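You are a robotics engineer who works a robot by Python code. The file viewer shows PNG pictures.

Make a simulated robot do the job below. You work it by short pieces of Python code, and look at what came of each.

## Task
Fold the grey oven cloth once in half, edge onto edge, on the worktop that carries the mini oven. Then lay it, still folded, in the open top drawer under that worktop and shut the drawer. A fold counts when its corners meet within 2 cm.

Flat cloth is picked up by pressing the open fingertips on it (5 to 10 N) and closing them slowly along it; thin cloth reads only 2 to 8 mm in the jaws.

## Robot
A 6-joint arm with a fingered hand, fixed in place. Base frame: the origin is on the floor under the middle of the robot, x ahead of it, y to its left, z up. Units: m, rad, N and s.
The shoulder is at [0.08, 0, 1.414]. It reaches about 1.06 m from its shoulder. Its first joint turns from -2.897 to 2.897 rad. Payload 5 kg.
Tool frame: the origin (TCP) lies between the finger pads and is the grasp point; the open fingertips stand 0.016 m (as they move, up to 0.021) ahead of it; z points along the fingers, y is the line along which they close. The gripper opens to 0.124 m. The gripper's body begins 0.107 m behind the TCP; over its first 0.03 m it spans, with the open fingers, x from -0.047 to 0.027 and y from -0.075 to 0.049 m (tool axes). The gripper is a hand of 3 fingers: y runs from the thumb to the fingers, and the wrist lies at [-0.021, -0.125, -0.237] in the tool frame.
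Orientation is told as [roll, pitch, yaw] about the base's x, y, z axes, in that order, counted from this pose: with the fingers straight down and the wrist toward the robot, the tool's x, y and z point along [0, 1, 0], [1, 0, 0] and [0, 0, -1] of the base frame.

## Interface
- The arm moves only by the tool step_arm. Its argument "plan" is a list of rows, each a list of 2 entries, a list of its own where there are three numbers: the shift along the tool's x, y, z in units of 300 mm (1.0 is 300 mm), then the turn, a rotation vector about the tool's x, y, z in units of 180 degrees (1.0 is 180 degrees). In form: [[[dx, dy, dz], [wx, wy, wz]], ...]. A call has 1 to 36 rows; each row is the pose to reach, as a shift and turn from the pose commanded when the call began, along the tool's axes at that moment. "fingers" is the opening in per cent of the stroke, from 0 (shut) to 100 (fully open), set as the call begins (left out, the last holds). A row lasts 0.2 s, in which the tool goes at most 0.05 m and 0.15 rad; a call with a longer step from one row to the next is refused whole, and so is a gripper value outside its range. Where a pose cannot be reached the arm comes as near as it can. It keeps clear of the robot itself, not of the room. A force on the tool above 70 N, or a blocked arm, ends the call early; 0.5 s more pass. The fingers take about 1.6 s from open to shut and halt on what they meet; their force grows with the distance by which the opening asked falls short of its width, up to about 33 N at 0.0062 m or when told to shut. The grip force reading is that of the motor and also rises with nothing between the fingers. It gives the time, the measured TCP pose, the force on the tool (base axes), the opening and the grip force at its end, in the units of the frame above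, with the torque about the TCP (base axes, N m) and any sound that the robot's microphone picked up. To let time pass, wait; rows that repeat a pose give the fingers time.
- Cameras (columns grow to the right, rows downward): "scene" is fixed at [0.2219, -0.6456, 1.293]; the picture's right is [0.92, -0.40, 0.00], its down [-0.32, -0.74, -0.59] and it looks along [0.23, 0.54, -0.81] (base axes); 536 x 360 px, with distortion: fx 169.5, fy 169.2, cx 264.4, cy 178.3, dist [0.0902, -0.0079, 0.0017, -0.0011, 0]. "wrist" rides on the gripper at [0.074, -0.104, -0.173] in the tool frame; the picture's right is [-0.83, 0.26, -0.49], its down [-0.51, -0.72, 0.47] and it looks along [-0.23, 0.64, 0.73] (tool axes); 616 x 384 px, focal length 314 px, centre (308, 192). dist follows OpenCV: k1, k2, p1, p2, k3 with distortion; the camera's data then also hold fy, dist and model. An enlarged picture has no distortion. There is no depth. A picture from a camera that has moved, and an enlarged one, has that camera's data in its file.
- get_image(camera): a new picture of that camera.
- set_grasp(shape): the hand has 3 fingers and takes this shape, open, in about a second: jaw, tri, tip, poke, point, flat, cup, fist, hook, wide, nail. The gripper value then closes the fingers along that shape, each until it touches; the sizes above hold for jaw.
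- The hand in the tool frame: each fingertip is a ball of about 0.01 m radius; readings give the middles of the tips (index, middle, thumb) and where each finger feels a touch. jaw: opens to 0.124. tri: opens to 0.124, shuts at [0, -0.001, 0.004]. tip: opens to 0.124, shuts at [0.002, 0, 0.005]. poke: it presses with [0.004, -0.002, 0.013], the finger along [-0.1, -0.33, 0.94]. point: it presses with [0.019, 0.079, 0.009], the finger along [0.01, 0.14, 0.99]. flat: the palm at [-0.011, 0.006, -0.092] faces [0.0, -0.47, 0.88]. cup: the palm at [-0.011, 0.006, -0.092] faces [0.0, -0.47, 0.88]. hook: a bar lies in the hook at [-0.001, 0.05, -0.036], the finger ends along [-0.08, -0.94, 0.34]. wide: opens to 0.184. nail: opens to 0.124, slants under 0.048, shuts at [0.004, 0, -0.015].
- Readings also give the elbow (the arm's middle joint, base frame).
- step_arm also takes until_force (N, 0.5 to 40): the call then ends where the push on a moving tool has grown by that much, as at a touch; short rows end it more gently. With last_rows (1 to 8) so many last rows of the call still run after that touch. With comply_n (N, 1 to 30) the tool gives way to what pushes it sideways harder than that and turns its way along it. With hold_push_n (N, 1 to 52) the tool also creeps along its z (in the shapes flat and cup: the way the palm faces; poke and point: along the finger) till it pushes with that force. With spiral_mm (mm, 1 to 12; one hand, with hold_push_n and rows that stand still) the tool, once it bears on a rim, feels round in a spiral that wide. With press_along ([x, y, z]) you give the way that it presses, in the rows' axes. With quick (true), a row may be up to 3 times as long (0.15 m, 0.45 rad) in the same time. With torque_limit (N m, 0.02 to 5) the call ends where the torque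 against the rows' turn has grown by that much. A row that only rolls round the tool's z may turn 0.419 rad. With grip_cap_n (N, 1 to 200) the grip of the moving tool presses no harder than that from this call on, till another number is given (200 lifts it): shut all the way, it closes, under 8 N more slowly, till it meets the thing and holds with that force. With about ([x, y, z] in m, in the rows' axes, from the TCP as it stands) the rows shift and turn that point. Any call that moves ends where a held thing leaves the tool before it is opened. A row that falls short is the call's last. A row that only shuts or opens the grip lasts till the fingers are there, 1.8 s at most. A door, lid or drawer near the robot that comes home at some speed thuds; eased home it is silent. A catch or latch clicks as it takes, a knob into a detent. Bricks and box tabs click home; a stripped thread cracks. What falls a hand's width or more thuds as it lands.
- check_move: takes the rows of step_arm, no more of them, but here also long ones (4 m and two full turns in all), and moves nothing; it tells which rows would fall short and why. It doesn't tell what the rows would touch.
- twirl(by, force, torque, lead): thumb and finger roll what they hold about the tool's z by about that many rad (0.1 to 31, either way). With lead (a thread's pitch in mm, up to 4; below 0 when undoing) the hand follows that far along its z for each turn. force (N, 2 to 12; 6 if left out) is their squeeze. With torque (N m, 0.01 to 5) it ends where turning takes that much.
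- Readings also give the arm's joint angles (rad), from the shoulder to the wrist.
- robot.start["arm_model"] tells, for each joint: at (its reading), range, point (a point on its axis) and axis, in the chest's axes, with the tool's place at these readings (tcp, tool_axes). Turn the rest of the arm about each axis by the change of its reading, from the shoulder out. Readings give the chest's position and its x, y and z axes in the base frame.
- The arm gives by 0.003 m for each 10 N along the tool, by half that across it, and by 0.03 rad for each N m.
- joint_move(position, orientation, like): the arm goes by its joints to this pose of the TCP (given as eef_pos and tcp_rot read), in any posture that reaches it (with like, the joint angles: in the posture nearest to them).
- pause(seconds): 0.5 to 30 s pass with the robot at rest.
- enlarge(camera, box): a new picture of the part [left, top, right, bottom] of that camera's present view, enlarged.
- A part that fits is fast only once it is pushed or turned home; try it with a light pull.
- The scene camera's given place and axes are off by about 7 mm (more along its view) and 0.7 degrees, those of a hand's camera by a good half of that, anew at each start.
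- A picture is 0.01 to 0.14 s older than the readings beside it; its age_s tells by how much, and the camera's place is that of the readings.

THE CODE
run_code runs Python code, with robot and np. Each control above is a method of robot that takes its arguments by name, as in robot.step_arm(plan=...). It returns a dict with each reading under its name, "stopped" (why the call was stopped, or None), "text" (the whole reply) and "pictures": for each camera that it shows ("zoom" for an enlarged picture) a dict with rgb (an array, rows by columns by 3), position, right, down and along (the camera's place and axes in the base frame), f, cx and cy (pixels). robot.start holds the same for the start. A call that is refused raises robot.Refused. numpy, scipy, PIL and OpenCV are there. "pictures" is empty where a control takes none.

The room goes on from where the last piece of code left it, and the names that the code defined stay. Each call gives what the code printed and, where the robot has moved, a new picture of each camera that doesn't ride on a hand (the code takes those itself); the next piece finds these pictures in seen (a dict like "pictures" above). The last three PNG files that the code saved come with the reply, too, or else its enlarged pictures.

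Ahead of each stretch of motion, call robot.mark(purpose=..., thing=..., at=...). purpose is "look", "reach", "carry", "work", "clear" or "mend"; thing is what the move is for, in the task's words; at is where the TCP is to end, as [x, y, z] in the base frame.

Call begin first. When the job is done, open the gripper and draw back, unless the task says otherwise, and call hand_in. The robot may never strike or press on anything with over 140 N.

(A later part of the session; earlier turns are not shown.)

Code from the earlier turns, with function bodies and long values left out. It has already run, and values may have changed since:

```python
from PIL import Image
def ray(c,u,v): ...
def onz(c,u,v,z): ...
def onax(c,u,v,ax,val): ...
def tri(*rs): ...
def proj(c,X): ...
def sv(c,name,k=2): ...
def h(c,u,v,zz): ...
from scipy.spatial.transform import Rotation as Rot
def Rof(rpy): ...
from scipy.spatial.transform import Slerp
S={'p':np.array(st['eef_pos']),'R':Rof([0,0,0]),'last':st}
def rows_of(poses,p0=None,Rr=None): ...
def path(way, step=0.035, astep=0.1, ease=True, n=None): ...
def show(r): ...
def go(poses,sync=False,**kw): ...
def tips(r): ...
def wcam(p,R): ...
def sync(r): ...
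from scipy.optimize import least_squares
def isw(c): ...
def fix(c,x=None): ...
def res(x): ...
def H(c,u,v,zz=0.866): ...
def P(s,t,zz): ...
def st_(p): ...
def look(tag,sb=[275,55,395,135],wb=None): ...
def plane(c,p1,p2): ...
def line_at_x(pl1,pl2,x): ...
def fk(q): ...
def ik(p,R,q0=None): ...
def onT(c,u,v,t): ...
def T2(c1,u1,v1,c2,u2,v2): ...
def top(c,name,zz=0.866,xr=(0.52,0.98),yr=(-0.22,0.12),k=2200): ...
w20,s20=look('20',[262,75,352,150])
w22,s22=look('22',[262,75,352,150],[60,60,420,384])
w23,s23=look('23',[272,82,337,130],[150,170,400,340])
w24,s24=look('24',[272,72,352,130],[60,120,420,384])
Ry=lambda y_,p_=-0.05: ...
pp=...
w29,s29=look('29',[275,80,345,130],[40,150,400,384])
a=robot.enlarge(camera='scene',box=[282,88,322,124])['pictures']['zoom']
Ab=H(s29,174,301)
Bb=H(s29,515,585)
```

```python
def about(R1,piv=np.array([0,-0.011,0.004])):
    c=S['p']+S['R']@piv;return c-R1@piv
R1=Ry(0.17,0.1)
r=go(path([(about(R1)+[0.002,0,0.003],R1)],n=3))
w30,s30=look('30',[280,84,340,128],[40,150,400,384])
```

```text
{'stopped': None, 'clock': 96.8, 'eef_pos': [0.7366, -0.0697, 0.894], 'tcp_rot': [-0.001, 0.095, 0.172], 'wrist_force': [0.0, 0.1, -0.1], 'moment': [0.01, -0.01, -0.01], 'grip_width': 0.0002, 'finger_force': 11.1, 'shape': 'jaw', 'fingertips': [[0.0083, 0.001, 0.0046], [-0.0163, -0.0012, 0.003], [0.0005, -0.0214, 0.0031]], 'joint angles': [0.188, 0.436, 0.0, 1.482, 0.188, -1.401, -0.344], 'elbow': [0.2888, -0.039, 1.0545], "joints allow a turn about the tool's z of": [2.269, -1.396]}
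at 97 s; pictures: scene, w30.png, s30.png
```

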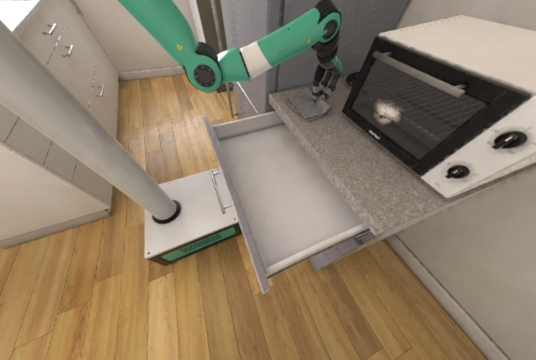

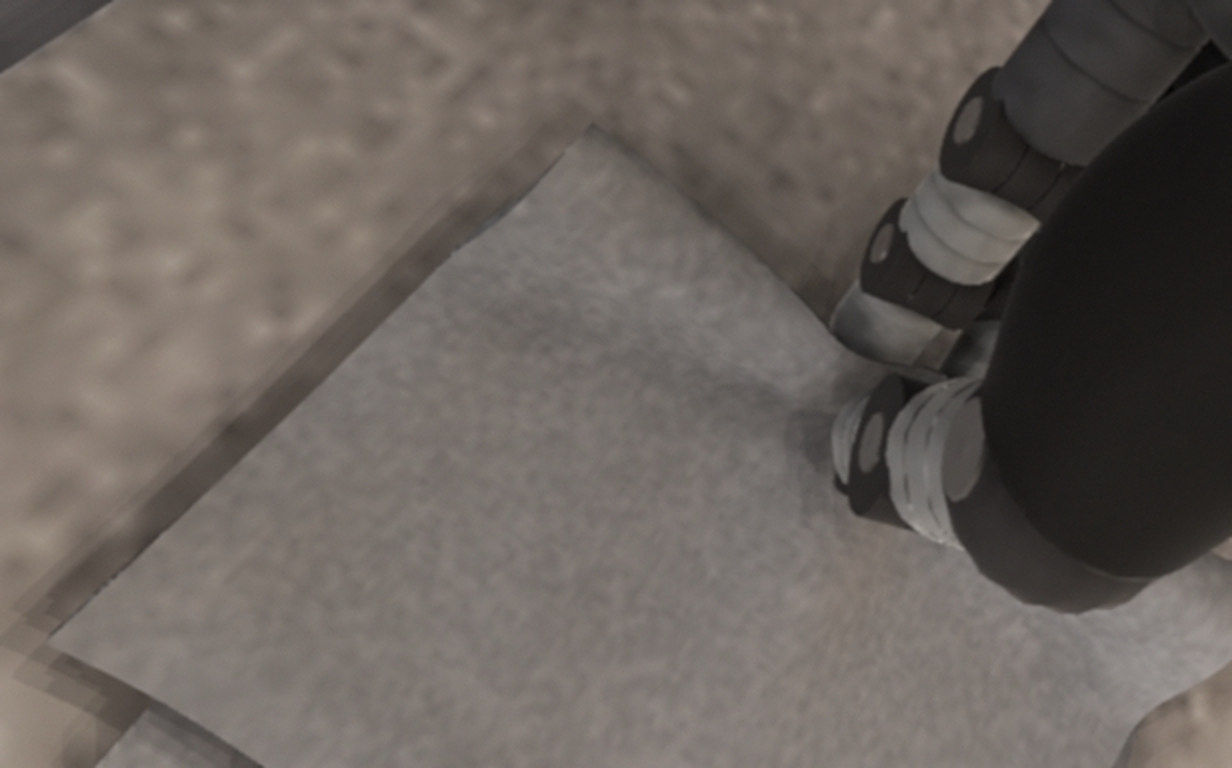

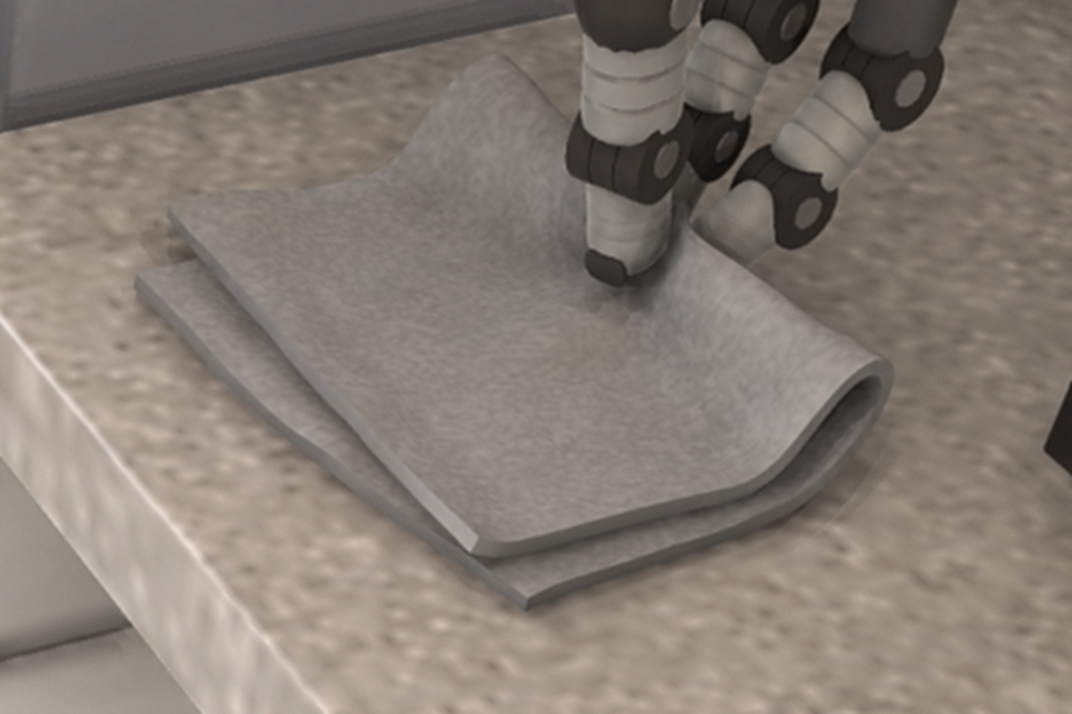

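```python
print('Dtop',T2(s30,167,211,w30,48,640),'Abot',H(s30,136,277),'Bbot',H(s30,527,600),'Ctop',H(s30,478,545,0.875))
print('ridge L now',T2(s30,497,58,w30,592,125),'ridge R now',[H(s30,886,366,zz) for zz in (0.885,0.895)])
print('at pinch: apexL',T2(s23,262,257,w23,258,200),'apexR',[H(s23,614,546,zz) for zz in (0.885,0.892)],'A',H(w22,590,125),'B',H(s23,921,507),'B22',H(s22,762,386))
print('s24: apexL',T2(s24,530,122,w24,500,235),'D',T2(s24,301,341,w24,124,748),'C',H(s24,605,580),'B',H(s24,771,540,0.866),'apexR',T2(s24,880,338,w24,1128,610))
```

```text
Dtop (array([0.6255, 0.0176, 0.8725]), 0.0006) Abot [ 0.6081 -0.0002  0.866 ] Bbot [ 0.6326 -0.1691  0.866 ] Ctop [ 0.6246 -0.1551  0.875 ]
ridge L now (array([0.7244, 0.0098, 0.9009]), 0.0009) ridge R now [array([ 0.7544, -0.1404,  0.885 ]), array([ 0.7418, -0.1527,  0.895 ])]
at pinch: apexL (array([ 0.5961, -0.0276,  0.8921]), 0.001) apexR [array([ 0.6239, -0.1779,  0.885 ]), array([ 0.6172, -0.1859,  0.892 ])] A [ 0.7106 -0.0001  0.866 ] B [ 0.7318 -0.1737  0.866 ] B22 [ 0.7339 -0.1726  0.866 ]
s24: apexL (array([0.7337, 0.0015, 0.9262]), 0.0019) D (array([ 0.6426, -0.0074,  0.8669]), 0.0001) C [ 0.6684 -0.1727  0.866 ] B [ 0.733  -0.1752  0.866 ] apexR (array([ 0.7584, -0.1653,  0.9269]), 0.0004)
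at 97 s; pictures: none, as the robot has not moved
```

```python
robot.mark(purpose='mend',thing='grey oven cloth',at=[0.72,-0.071,0.968])
r=go(path([([0.733,-0.07,0.93],Ry(0.13,0.08)),([0.72,-0.071,0.968],Ry(0.12,0.06))],step=0.012),fingers=0,grip_cap_n=7.5)
w31,s31=look('31',[280,68,350,124],[40,150,400,384])
```

```text
{'stopped': None, 'clock': 98.9, 'eef_pos': [0.7212, -0.0719, 0.9672], 'tcp_rot': [-0.007, 0.062, 0.124], 'wrist_force': [0.4, -0.4, -0.6], 'moment': [0.0, 0.02, -0.01], 'grip_width': 0.0019, 'finger_force': 7.4, 'shape': 'jaw', 'fingertips': [[0.0073, 0.0007, 0.0038], [-0.0145, -0.0005, 0.0028], [-0.0015, -0.021, 0.003]], 'joint angles': [0.194, 0.431, 0.0, 1.688, 0.169, -1.557, -0.276], 'elbow': [0.2826, -0.0386, 1.0521], "joints allow a turn about the tool's z of": [1.745, -1.92]}
at 99 s; pictures: scene, w31.png, s31.png
```

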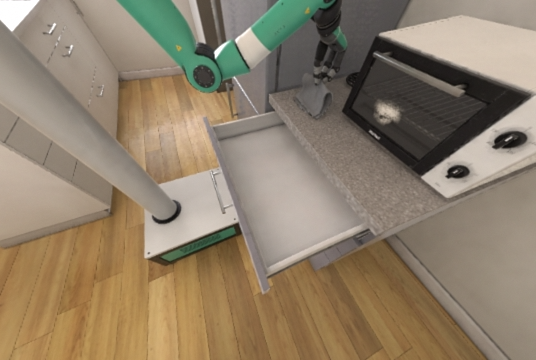

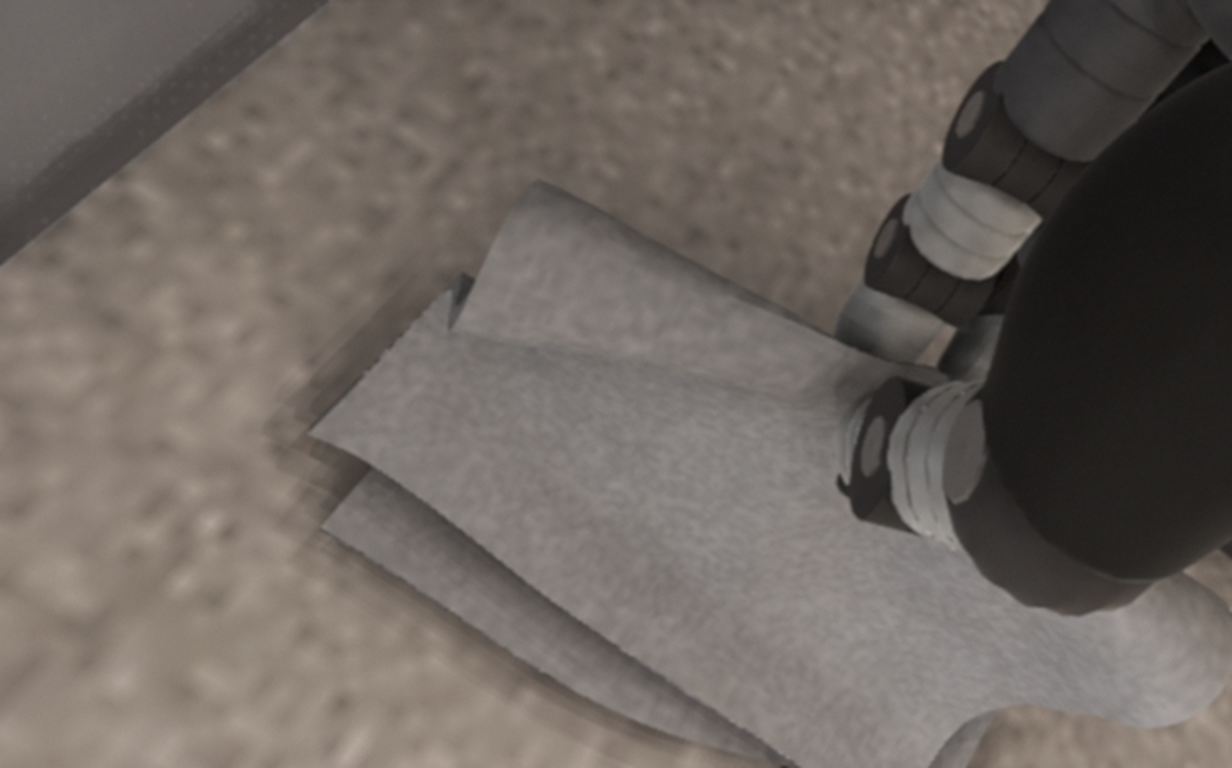

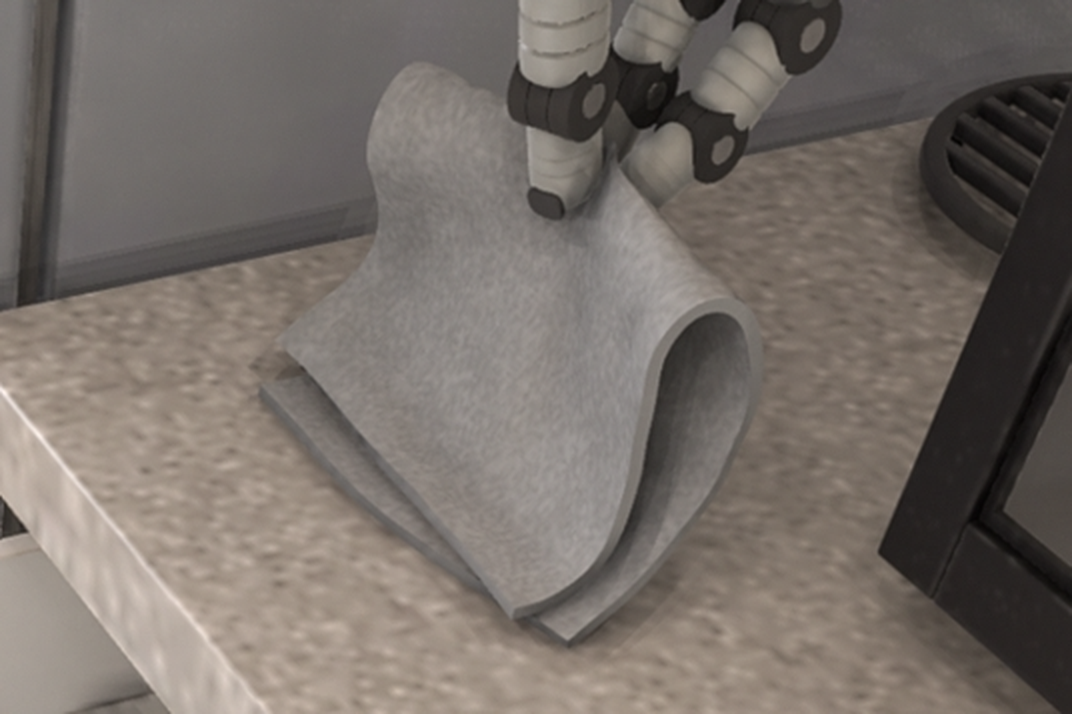

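```python
Dt=T2(s31,279,342,w31,309,434);Ab=T2(s31,260,388,w31,321,528);print(Dt,Ab,np.linalg.norm(Dt[0]-Ab[0]))
print('Bbot',H(s31,569,638),'Ctop',[H(s31,516,610,zz) for zz in (0.868,0.872)])
print('ridge L',T2(s31,415,63,w31,538,182))
```

```text
(array([0.6647, 0.0183, 0.8719]), 0.0015) (array([0.651, 0.004, 0.865]), 0.0009) 0.021046087212070345
Bbot [ 0.6725 -0.1662  0.866 ] Ctop [array([ 0.6627, -0.1491,  0.868 ]), array([ 0.6587, -0.1538,  0.872 ])]
ridge L (array([0.6988, 0.0092, 0.965 ]), 0.0018)
at 99 s; pictures: none, as the robot has not moved
```

```python
robot.mark(purpose='work',thing='grey oven cloth',at=[0.79,-0.063,0.887])
r=go(path([([0.752,-0.067,0.945],Ry(0.12,0.04)),([0.778,-0.064,0.912],Ry(0.12,0.0)),([0.79,-0.063,0.888],Ry(0.12,-0.02))],step=0.012))
p0=S['p'].copy();Rr=S['R']
robot.mark(purpose='clear',thing='grey oven cloth',at=[0.765,-0.045,0.94])
r=go([(p0+[0,0,0.001],Rr),(p0+[0,0,0.003],Rr),(p0+[0,0,0.012],Rr),(p0+[-0.002,0.001,0.028],Rr),(p0+[-0.01,0.006,0.044],Rr),(p0+[-0.025,0.016,0.052],Rr)],fingers=36)
w32,s32=look('32',[290,78,356,124],[40,150,400,384])
```

```text
{'stopped': None, 'clock': 101.8, 'eef_pos': [0.7914, -0.0633, 0.8848], 'tcp_rot': [0.001, -0.022, 0.12], 'wrist_force': [-0.6, -0.2, -0.1], 'moment': [-0.03, 0.01, 0.01], 'grip_width': 0.0015, 'finger_force': 7.6, 'shape': 'jaw', 'fingertips': [[0.0073, 0.0007, 0.0038], [-0.0151, -0.0001, 0.0044], [-0.0015, -0.021, 0.003]], 'joint angles': [0.169, 0.482, 0.0, 1.349, 0.192, -1.192, -0.302], 'elbow': [0.3019, -0.0364, 1.0643], "joints allow a turn about the tool's z of": [1.92, -1.222]}
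{'stopped': None, 'clock': 103.5, 'eef_pos': [0.7634, -0.0461, 0.9388], 'tcp_rot': [-0.001, -0.025, 0.121], 'wrist_force': [-0.7, 0.9, 0.0], 'moment': [0.03, 0.03, -0.01], 'grip_width': 0.0433, 'finger_force': 0.1, 'shape': 'jaw', 'fingertips': [[0.0086, 0.0316, 0.0048], [-0.0148, 0.0318, 0.0052], [0.0002, -0.0336, 0.0044]], 'joint angles': [0.147, 0.44, 0.0, 1.564, 0.168, -1.353, -0.248], 'elbow': [0.2884, -0.0282, 1.0536], "joints allow a turn about the tool's z of": [2.443, -1.571]}
at 103 s; pictures: scene, w32.png, s32.png
```

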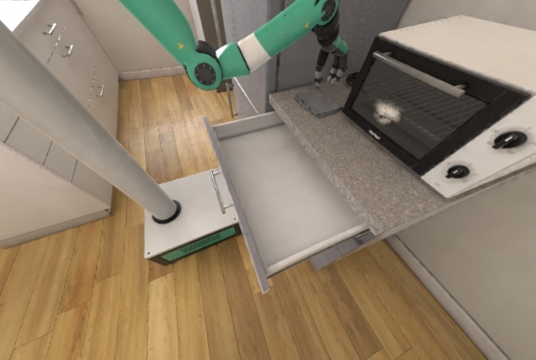

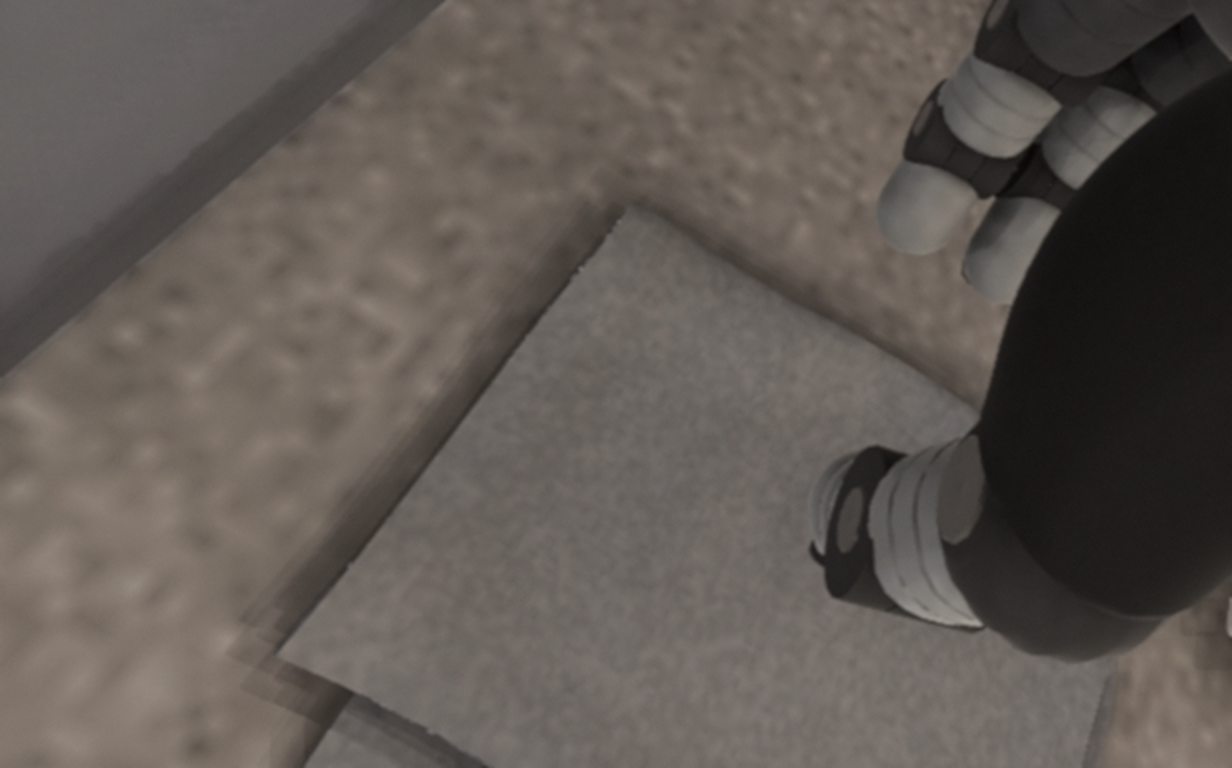

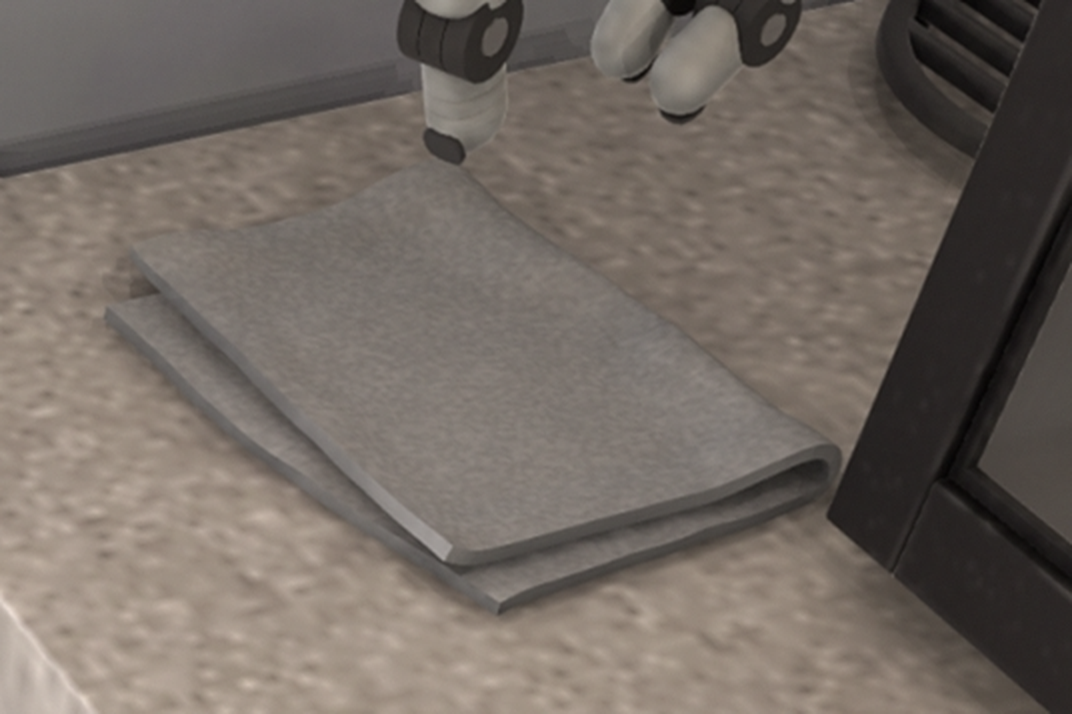

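```python
Dt=T2(s32,130,247,w32,277,654);Ab=H(s32,106,308);print('Dtop',Dt,'Abot',Ab,np.linalg.norm(Dt[0]-Ab))
Bb=H(s32,498,601);print('Bbot',Bb,'Ctop',[H(s32,452,547,zz) for zz in (0.873,0.877)])
print('fold L',T2(s32,440,160,w32,632,205),'fold R',H(s32,838,452,0.88),H(s32,830,495,0.866))
print('right edges wrist',H(w32,1083,765,0.874),H(w32,1100,765,0.866))
Image.fromarray(np.hstack([top(w32,None,zz=0.872,xr=(0.6,0.86),k=2200),top(s32,None,zz=0.866,xr=(0.6,0.86))])).save('t.png')
```

```text
Dtop (array([0.6765, 0.0218, 0.8728]), 0.0003) Abot [0.6603 0.0045 0.866 ] 0.024592764234663025
Bbot [ 0.688  -0.1635  0.866 ] Ctop [array([ 0.6826, -0.1462,  0.873 ]), array([ 0.6784, -0.1509,  0.877 ])]
fold L (array([0.787 , 0.0211, 0.8791]), 0.0019) fold R [ 0.7984 -0.1572  0.88  ] [ 0.802  -0.1572  0.866 ]
right edges wrist [ 0.7362 -0.1456  0.874 ] [ 0.7415 -0.1561  0.866 ]
at 103 s; pictures: t.png
```

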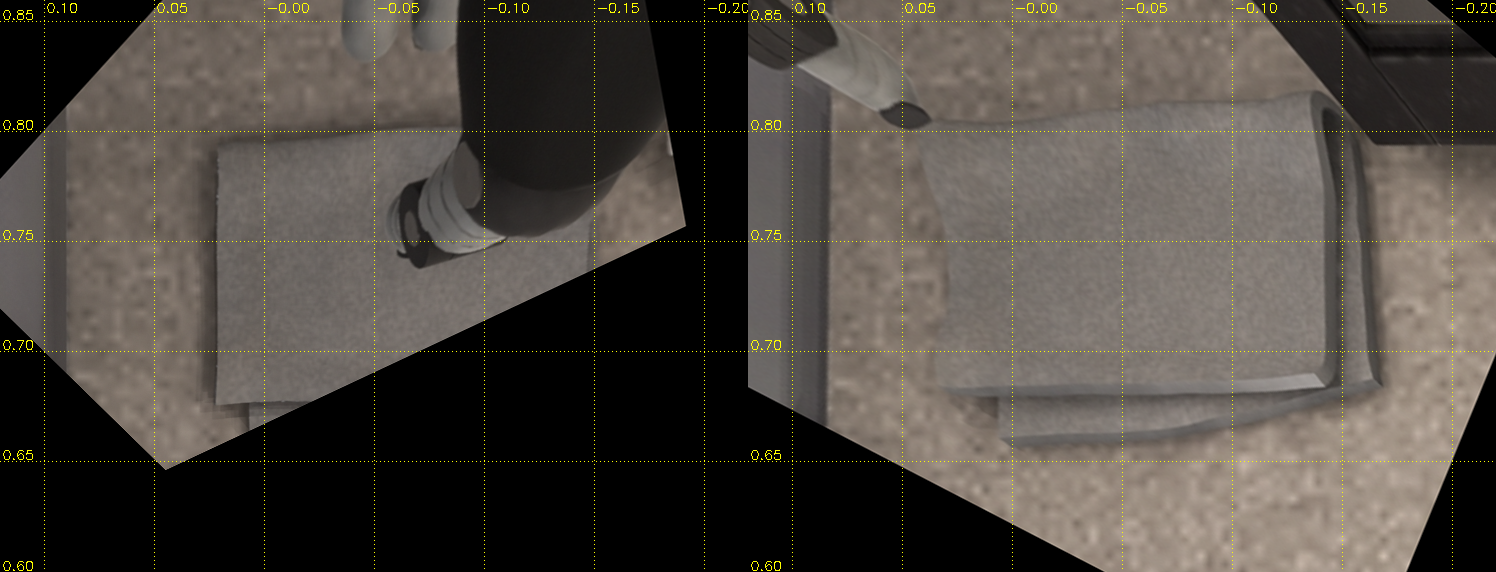

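```python
robot.mark(purpose='work',thing='grey oven cloth',at=[0.716,-0.049,0.887])
Rl=Ry(0.1,-0.045)
r=go(path([([0.732,-0.041,0.918],Rl),([0.722,-0.04,0.896],Rl)],step=0.012))
p0=S['p'].copy()
r=go([(p0+[0,0,-dz],Rl) for dz in (0.003,0.005,0.007,0.0085,0.01,0.0115,0.013,0.0145)],until_force=1.5)
w33,s33=look('33',[290,78,356,124],[40,150,400,384]);print(tips(r))
```

```text
{'stopped': None, 'clock': 105.2, 'eef_pos': [0.7227, -0.0398, 0.8945], 'tcp_rot': [-0.003, -0.047, 0.105], 'wrist_force': [-0.3, -0.6, 0.3], 'moment': [0.02, -0.05, -0.01], 'grip_width': 0.0433, 'finger_force': 0.1, 'shape': 'jaw', 'fingertips': [[0.0086, 0.0316, 0.0048], [-0.0148, 0.0318, 0.0052], [0.0002, -0.0336, 0.0044]], 'joint angles': [0.145, 0.291, 0.0, 1.655, 0.164, -1.272, -0.244], 'elbow': [0.24, -0.0226, 1.028], "joints allow a turn about the tool's z of": [2.269, -2.094]}
{'stopped': "stopped in row 8: the force on the tool changed by as much as was asked; the commanded pose now lies on the row's line, as far along as the tool got", 'clock': 107.3, 'eef_pos': [0.7223, -0.0408, 0.8841], 'tcp_rot': [-0.003, -0.045, 0.104], 'wrist_force': [0.2, 0.0, 1.8], 'moment': [0.0, 0.0, 0.01], 'grip_width': 0.0437, 'finger_force': 0.0, 'shape': 'jaw', 'fingertips': [[0.0086, 0.0316, 0.0048], [-0.0148, 0.0318, 0.0052], [0.0005, -0.0329, 0.0039]], 'joint angles': [0.145, 0.288, 0.0, 1.628, 0.164, -1.244, -0.25], 'elbow': [0.2333, -0.0242, 1.0247], "joints allow a turn about the tool's z of": [2.618, -1.92], 'stopped in row 8': "the force on the tool changed by as much as was asked; the commanded pose now lies on the row's line, as far along as the tool got"}
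[[ 0.753  -0.029   0.8807]
 [ 0.7557 -0.0522  0.8804]
 [ 0.6897 -0.0437  0.8787]]
at 107 s; pictures: scene, w33.png, s33.png
```

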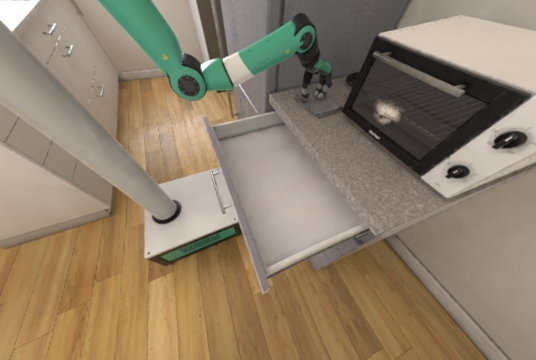

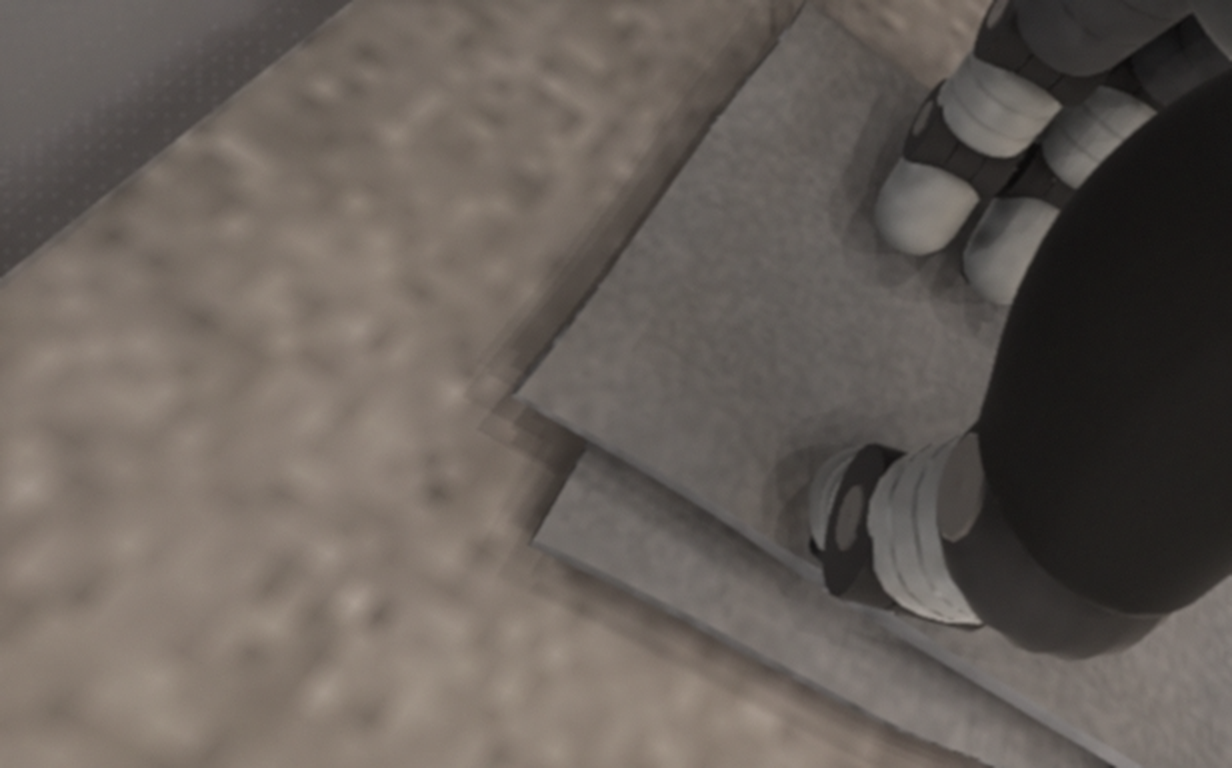

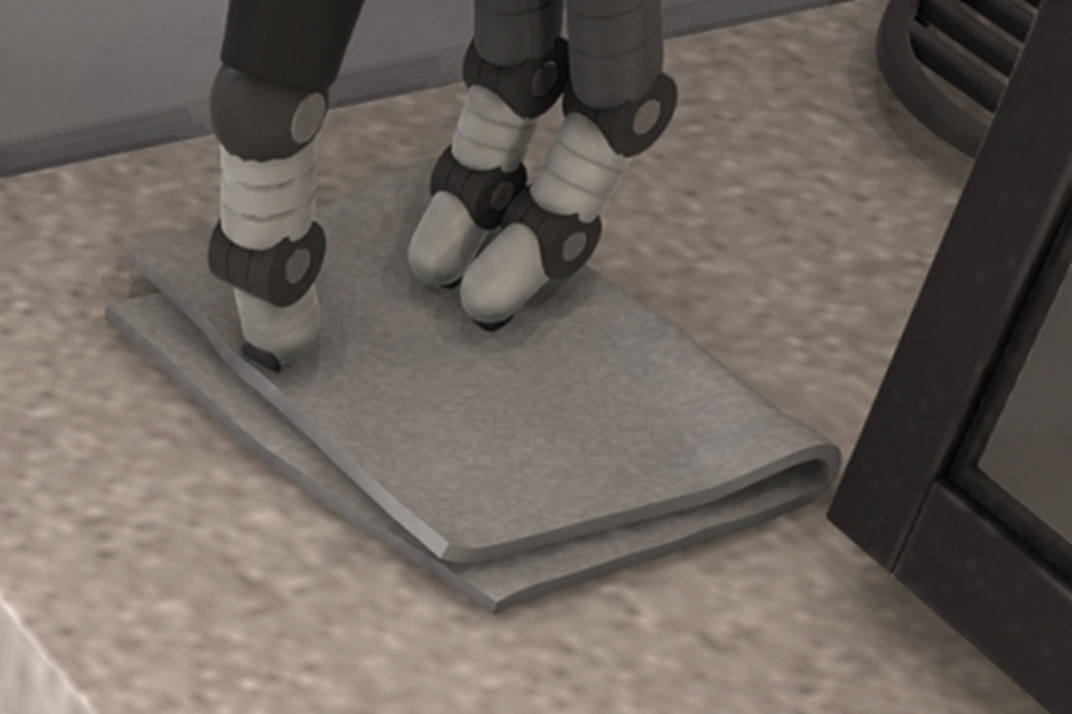

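```python
def turn_about(c,ang,n=5,dz=0.0):
    p0=S['p'].copy();Rr=S['R'].copy();out=[]
    for u in np.linspace(0,1,n+1)[1:]:
        Q=Rot.from_rotvec([0,0,ang*u]).as_matrix();out.append((np.r_[c,0]+Q@(p0-np.r_[c,0])+[0,0,dz],Q@Rr))
    return out
r=go(turn_about([0.785,-0.09],0.15,5,0.0003))
w34,s34=look('34',[290,78,356,124],[40,150,400,384]);print(tips(r))
```

```text
{'stopped': None, 'clock': 108.6, 'eef_pos': [0.7152, -0.05, 0.8828], 'tcp_rot': [-0.008, -0.046, 0.248], 'wrist_force': [-0.1, 0.4, 0.7], 'moment': [-0.01, 0.05, 0.02], 'grip_width': 0.044, 'finger_force': 0.0, 'shape': 'jaw', 'fingertips': [[0.0086, 0.0316, 0.0048], [-0.0148, 0.0318, 0.0052], [0.0005, -0.0329, 0.0039]], 'joint angles': [0.197, 0.298, 0.0, 1.616, 0.286, -1.283, -0.442], 'elbow': [0.2366, -0.0302, 1.0292], "joints allow a turn about the tool's z of": [2.967, -1.92]}
[[ 0.7439 -0.0339  0.8794]
 [ 0.7499 -0.0565  0.8792]
 [ 0.6834 -0.0576  0.8774]]
at 109 s; pictures: scene, w34.png, s34.png
```

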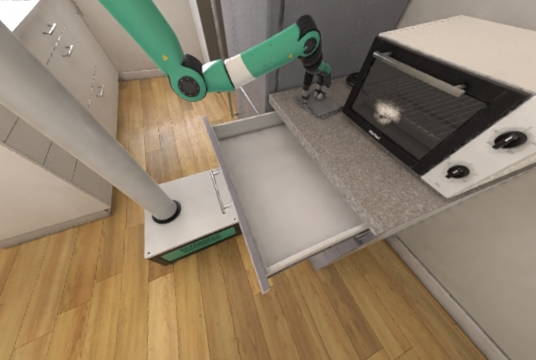

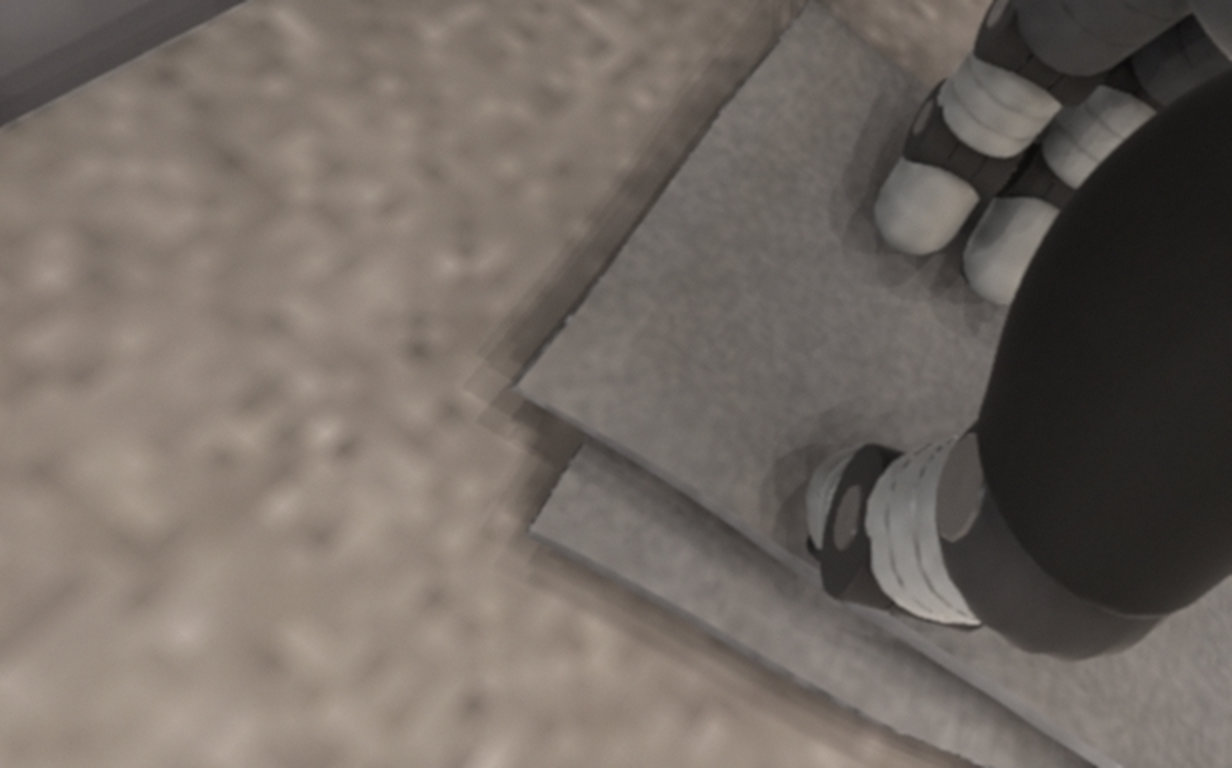

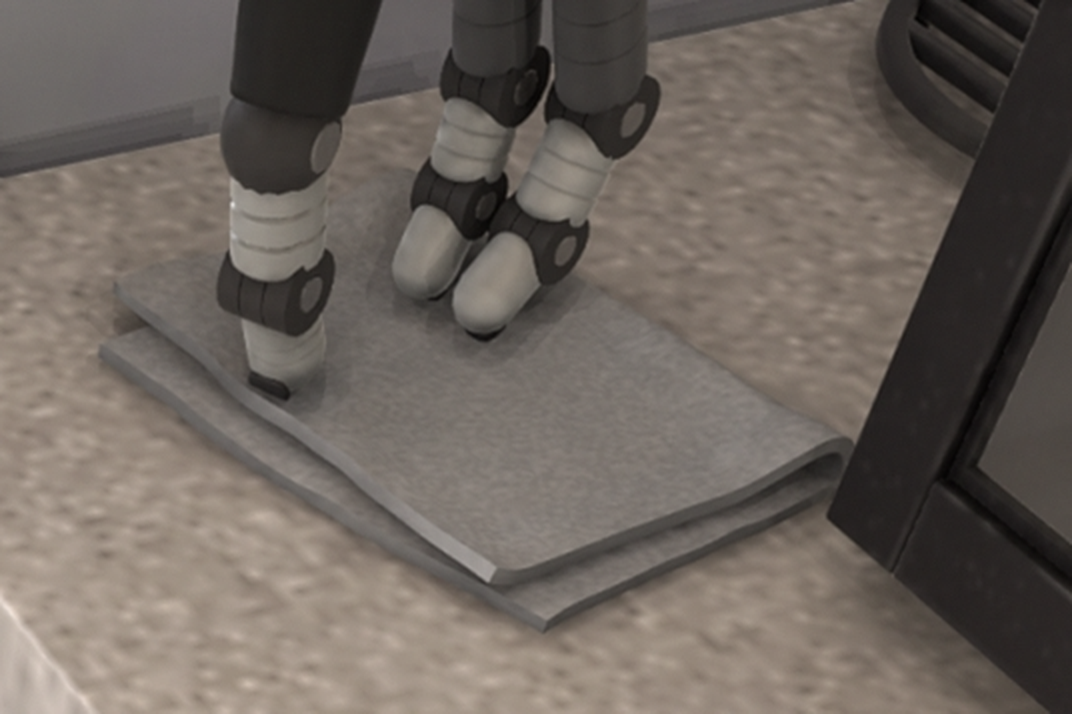

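```python
Dt=T2(s34,115,285,w34,514,388);Ab=T2(s34,99,347,w34,529,530);print('Dtop',Dt,'Abot',Ab)
print('Bbot',H(s34,545,622),'Ctop',H(s34,497,570,0.876))
print('bottom edge',[H(w34,*q) for q in ((529,530),(700,625),(850,705),(960,757))])
print('top edge',[H(w34,*q,0.872) for q in ((514,388),(700,500),(900,625),(1100,750))])
print('top edge s',[H(s34,*q,0.872) for q in ((205,362),(330,450),(410,510))],'bottom s',[H(s34,*q) for q in ((200,415),(290,475),(400,540))])
# fridge side: front vertical edge seen by scene and wrist
sg=robot.enlarge(camera='scene',box=[225,0,385,120])['pictures']['zoom'];sv(sg,'sg.png')
print('cam in sg',proj(fix(sg),w34['position'])*2)
print('worktop left edge',H(w34,0,128,0.862),H(w34,245,0,0.862))
print('fridge rear edge',[onax(fix(s20),*(np.array(q)/2),1,yy) for q in ((243,20),(234,150)) for yy in (0.095,)])
print('fridge edge tri',line_at_x(plane(s20,(249,0),(234,155)),plane(w20,(3,50),(35,180)),0.6))
```

```text
Dtop (array([0.6625, 0.0053, 0.8722]), 0.0002) Abot (array([ 0.6491, -0.0122,  0.8651]), 0.0001)
Bbot [ 0.6945 -0.1762  0.866 ] Ctop [ 0.6849 -0.1631  0.876 ]
bottom edge [array([ 0.6489, -0.0122,  0.866 ]), array([ 0.6548, -0.0447,  0.866 ]), array([ 0.6608, -0.075 ,  0.866 ]), array([ 0.6663, -0.0981,  0.866 ])]
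top edge [array([0.6623, 0.0054, 0.872 ]), array([ 0.6684, -0.0312,  0.872 ]), array([ 0.6749, -0.0743,  0.872 ]), array([ 0.6819, -0.121 ,  0.872 ])]
top edge s [array([ 0.6671, -0.0408,  0.872 ]), array([ 0.6772, -0.0929,  0.872 ]), array([ 0.6824, -0.1261,  0.872 ])] bottom s [array([ 0.658 , -0.0558,  0.866 ]), array([ 0.6665, -0.0915,  0.866 ]), array([ 0.6786, -0.1297,  0.866 ])]
cam in sg [431.0956 293.5614]
worktop left edge [0.6453 0.0917 0.862 ] [0.6886 0.092  0.862 ]
fridge rear edge [array([0.6023, 0.095 , 0.9296]), array([0.6016, 0.095 , 0.8672])]
fridge edge tri [0.6    0.0917 0.8648]
at 109 s; pictures: sg.png
```

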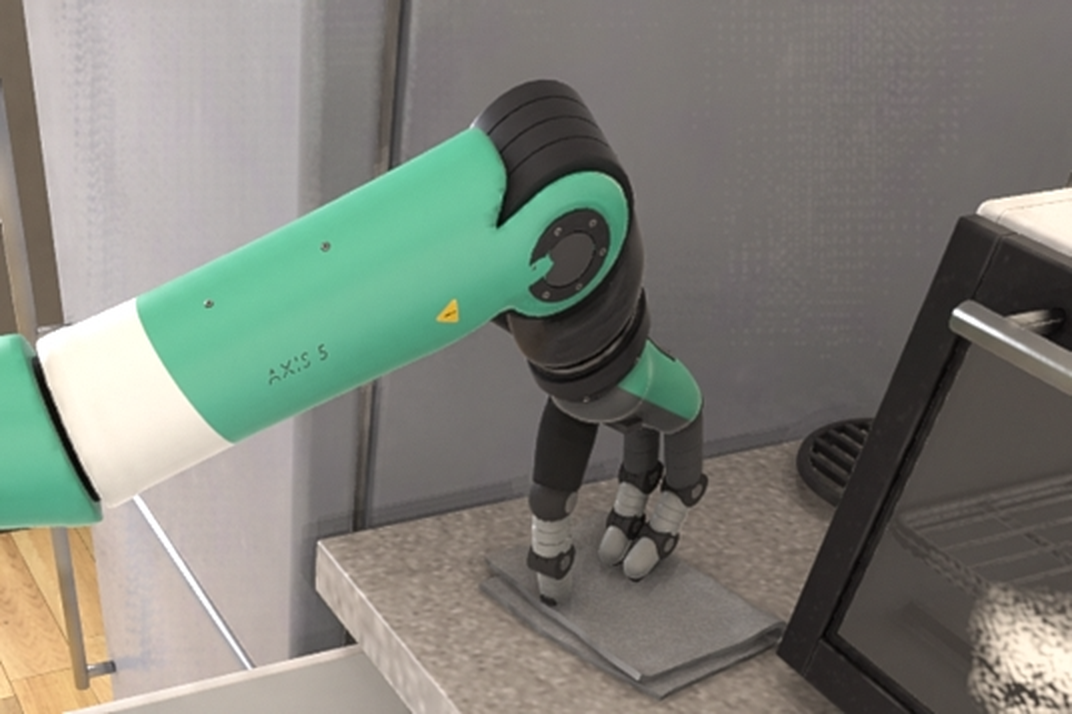

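```python
ft=np.array(S['last']['fingertips']);print(ft)
def pose_tips(th,mid,dzi=0.005,ft=ft):
    def f(x):
        R=Rof(x[3:]);T=x[:3]+ft@R.T;dv=np.array(mid)-np.array(th);dm=T[1]-T[2]
        return np.r_[T[2]-th,dm[2]-dv[2],(dm[0]*dv[1]-dm[1]*dv[0])/0.06,T[0,2]-T[1,2]-dzi]
    x=least_squares(f,np.r_[th,0,0,-0.8]).x;return x[:3],Rof(x[3:]),x[3:]
pt,Rt,rpy=pose_tips([0.660,-0.0495,0.8745],[0.696,-0.105,0.8795]);print(pt,rpy,pt+ft@Rt.T)
q,e=ik(pt,Rt);print(q,e,fk(q)[2][3:],'cam',wcam(pt,Rt)['position'])
print(robot.check_move(plan=rows_of([(pt+[0,0,0.02],Rt),(pt,Rt)]))['text'])
```

```text
[[ 0.0086  0.0316  0.0048]
 [-0.0148  0.0318  0.0052]
 [ 0.0005 -0.0329  0.0039]]
[ 0.6821 -0.0727  0.8829] [ 0.2018 -0.1442 -0.7714] [[ 0.7113 -0.0881  0.8845]
 [ 0.6961 -0.1051  0.8795]
 [ 0.66   -0.0495  0.8745]]
[ 0.0272  0.1048  0.      1.8076 -0.3987 -1.2     0.8051] 2.4893556578999005e-12 [[ 0.1623 -0.0031  1.0051]
 [ 0.2865 -0.0065  1.0072]
 [ 0.5223 -0.0129  1.0911]
 [ 0.5656 -0.0394  1.0428]] cam [0.615  0.0449 1.0504]
every row is in reach
fingertips at the last pose, as now bent (base frame): [[0.711, -0.088, 0.883], [0.696, -0.104, 0.878], [0.66, -0.049, 0.873]]
at 109 s; pictures: scene
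```

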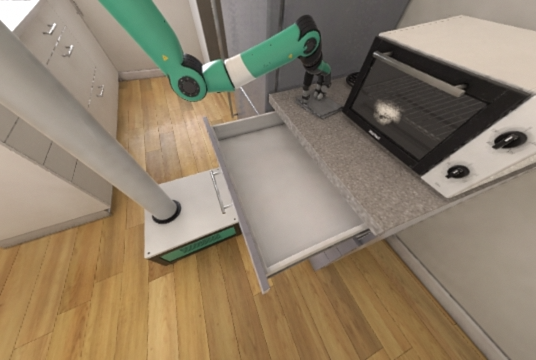

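```python
robot.mark(purpose='reach',thing='grey oven cloth',at=pt.tolist())
p0=S['p'].copy()
mid=Slerp([0,1],Rot.from_matrix([S['R'],Rt]))
r=go(path([(p0+[-0.001,-0.001,0.014],mid(0.04).as_matrix()),((p0+pt)/2+[0,0,0.026],mid(0.5).as_matrix()),(pt+[0,0,0.009],Rt)],step=0.012,astep=0.11))
w35,s35=look('35',[285,84,345,128],[170,170,400,350]);print(tips(r))
```

```text
{'stopped': None, 'clock': 111.4, 'eef_pos': [0.6811, -0.0725, 0.8893], 'tcp_rot': [0.204, -0.15, -0.773], 'wrist_force': [-0.5, 0.2, -0.1], 'moment': [0.01, -0.02, -0.01], 'grip_width': 0.0438, 'finger_force': 0.0, 'shape': 'jaw', 'fingertips': [[0.0086, 0.0316, 0.0048], [-0.0148, 0.0318, 0.0052], [0.0005, -0.0329, 0.0039]], 'joint angles': [0.026, 0.105, 0.0, 1.826, -0.401, -1.213, 0.801], 'elbow': [0.1616, -0.0023, 1.0057], "joints allow a turn about the tool's z of": [1.396, -2.793]}
[[ 0.7103 -0.0879  0.8911]
 [ 0.6951 -0.1049  0.8861]
 [ 0.6591 -0.0493  0.8807]]
at 111 s; pictures: scene, w35.png, s35.png
```

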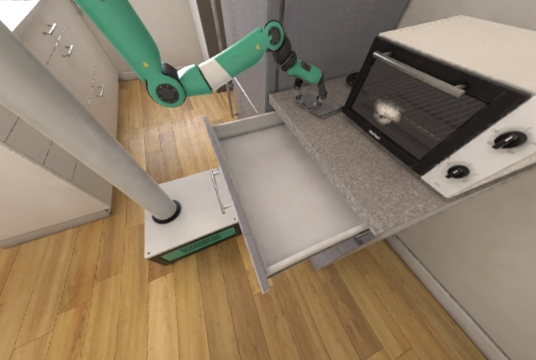

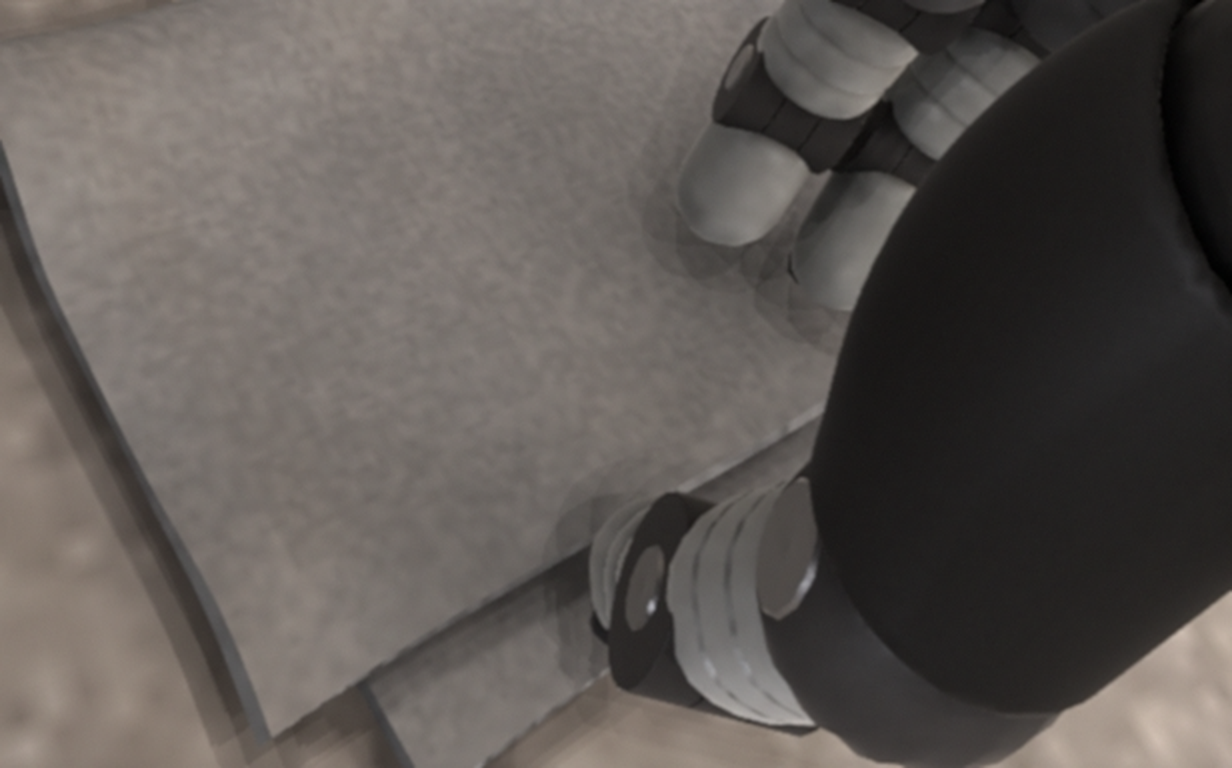

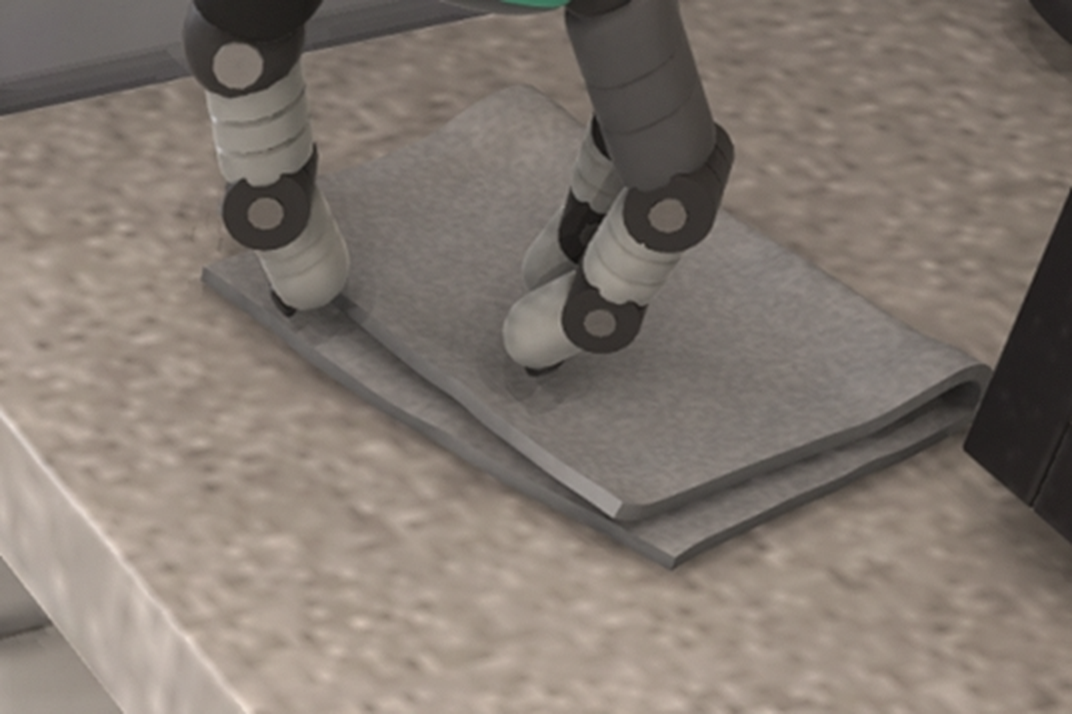

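```python
print([H(w35,*q,0.872) for q in ((275,737),(480,605),(700,487),(820,410))],[H(w35,*q) for q in ((490,760),(600,675))])
robot.mark(purpose='work',thing='grey oven cloth',at=pt.tolist())
p0=S['p'].copy();Rr=S['R']
r=go([(p0+[0,0,-dz],Rr) for dz in (0.003,0.005,0.007,0.0085,0.01,0.0115,0.013)],until_force=4)
w36,s36=look('36',[290,90,335,124],[170,170,400,350]);print(tips(r))
```

```text
[array([0.665, 0.005, 0.872]), array([ 0.6703, -0.0254,  0.872 ]), array([ 0.6742, -0.0655,  0.872 ]), array([ 0.6789, -0.0937,  0.872 ])] [array([ 0.6525, -0.0205,  0.866 ]), array([ 0.6563, -0.0397,  0.866 ])]
{'stopped': "stopped in row 7: the force on the tool changed by as much as was asked; the commanded pose now lies on the row's line, as far along as the tool got", 'clock': 113.2, 'eef_pos': [0.6815, -0.0712, 0.8824], 'tcp_rot': [0.202, -0.148, -0.771], 'wrist_force': [0.1, -0.2, 2.1], 'moment': [0.02, 0.02, 0.01], 'grip_width': 0.0444, 'finger_force': 0.0, 'shape': 'jaw', 'fingertips': [[0.0086, 0.0316, 0.0048], [-0.0148, 0.0318, 0.0052], [0.0009, -0.0331, 0.0024]], 'joint angles': [0.024, 0.103, 0.0, 1.808, -0.403, -1.197, 0.808], 'elbow': [0.162, -0.0036, 1.0049], "joints allow a turn about the tool's z of": [1.396, -2.967], 'stopped in row 7': "the force on the tool changed by as much as was asked; the commanded pose now lies on the row's line, as far along as the tool got"}
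[[ 0.7108 -0.0866  0.8841]
 [ 0.6955 -0.1036  0.8791]
 [ 0.6592 -0.0476  0.8754]]
at 113 s; pictures: scene, w36.png, s36.png
```

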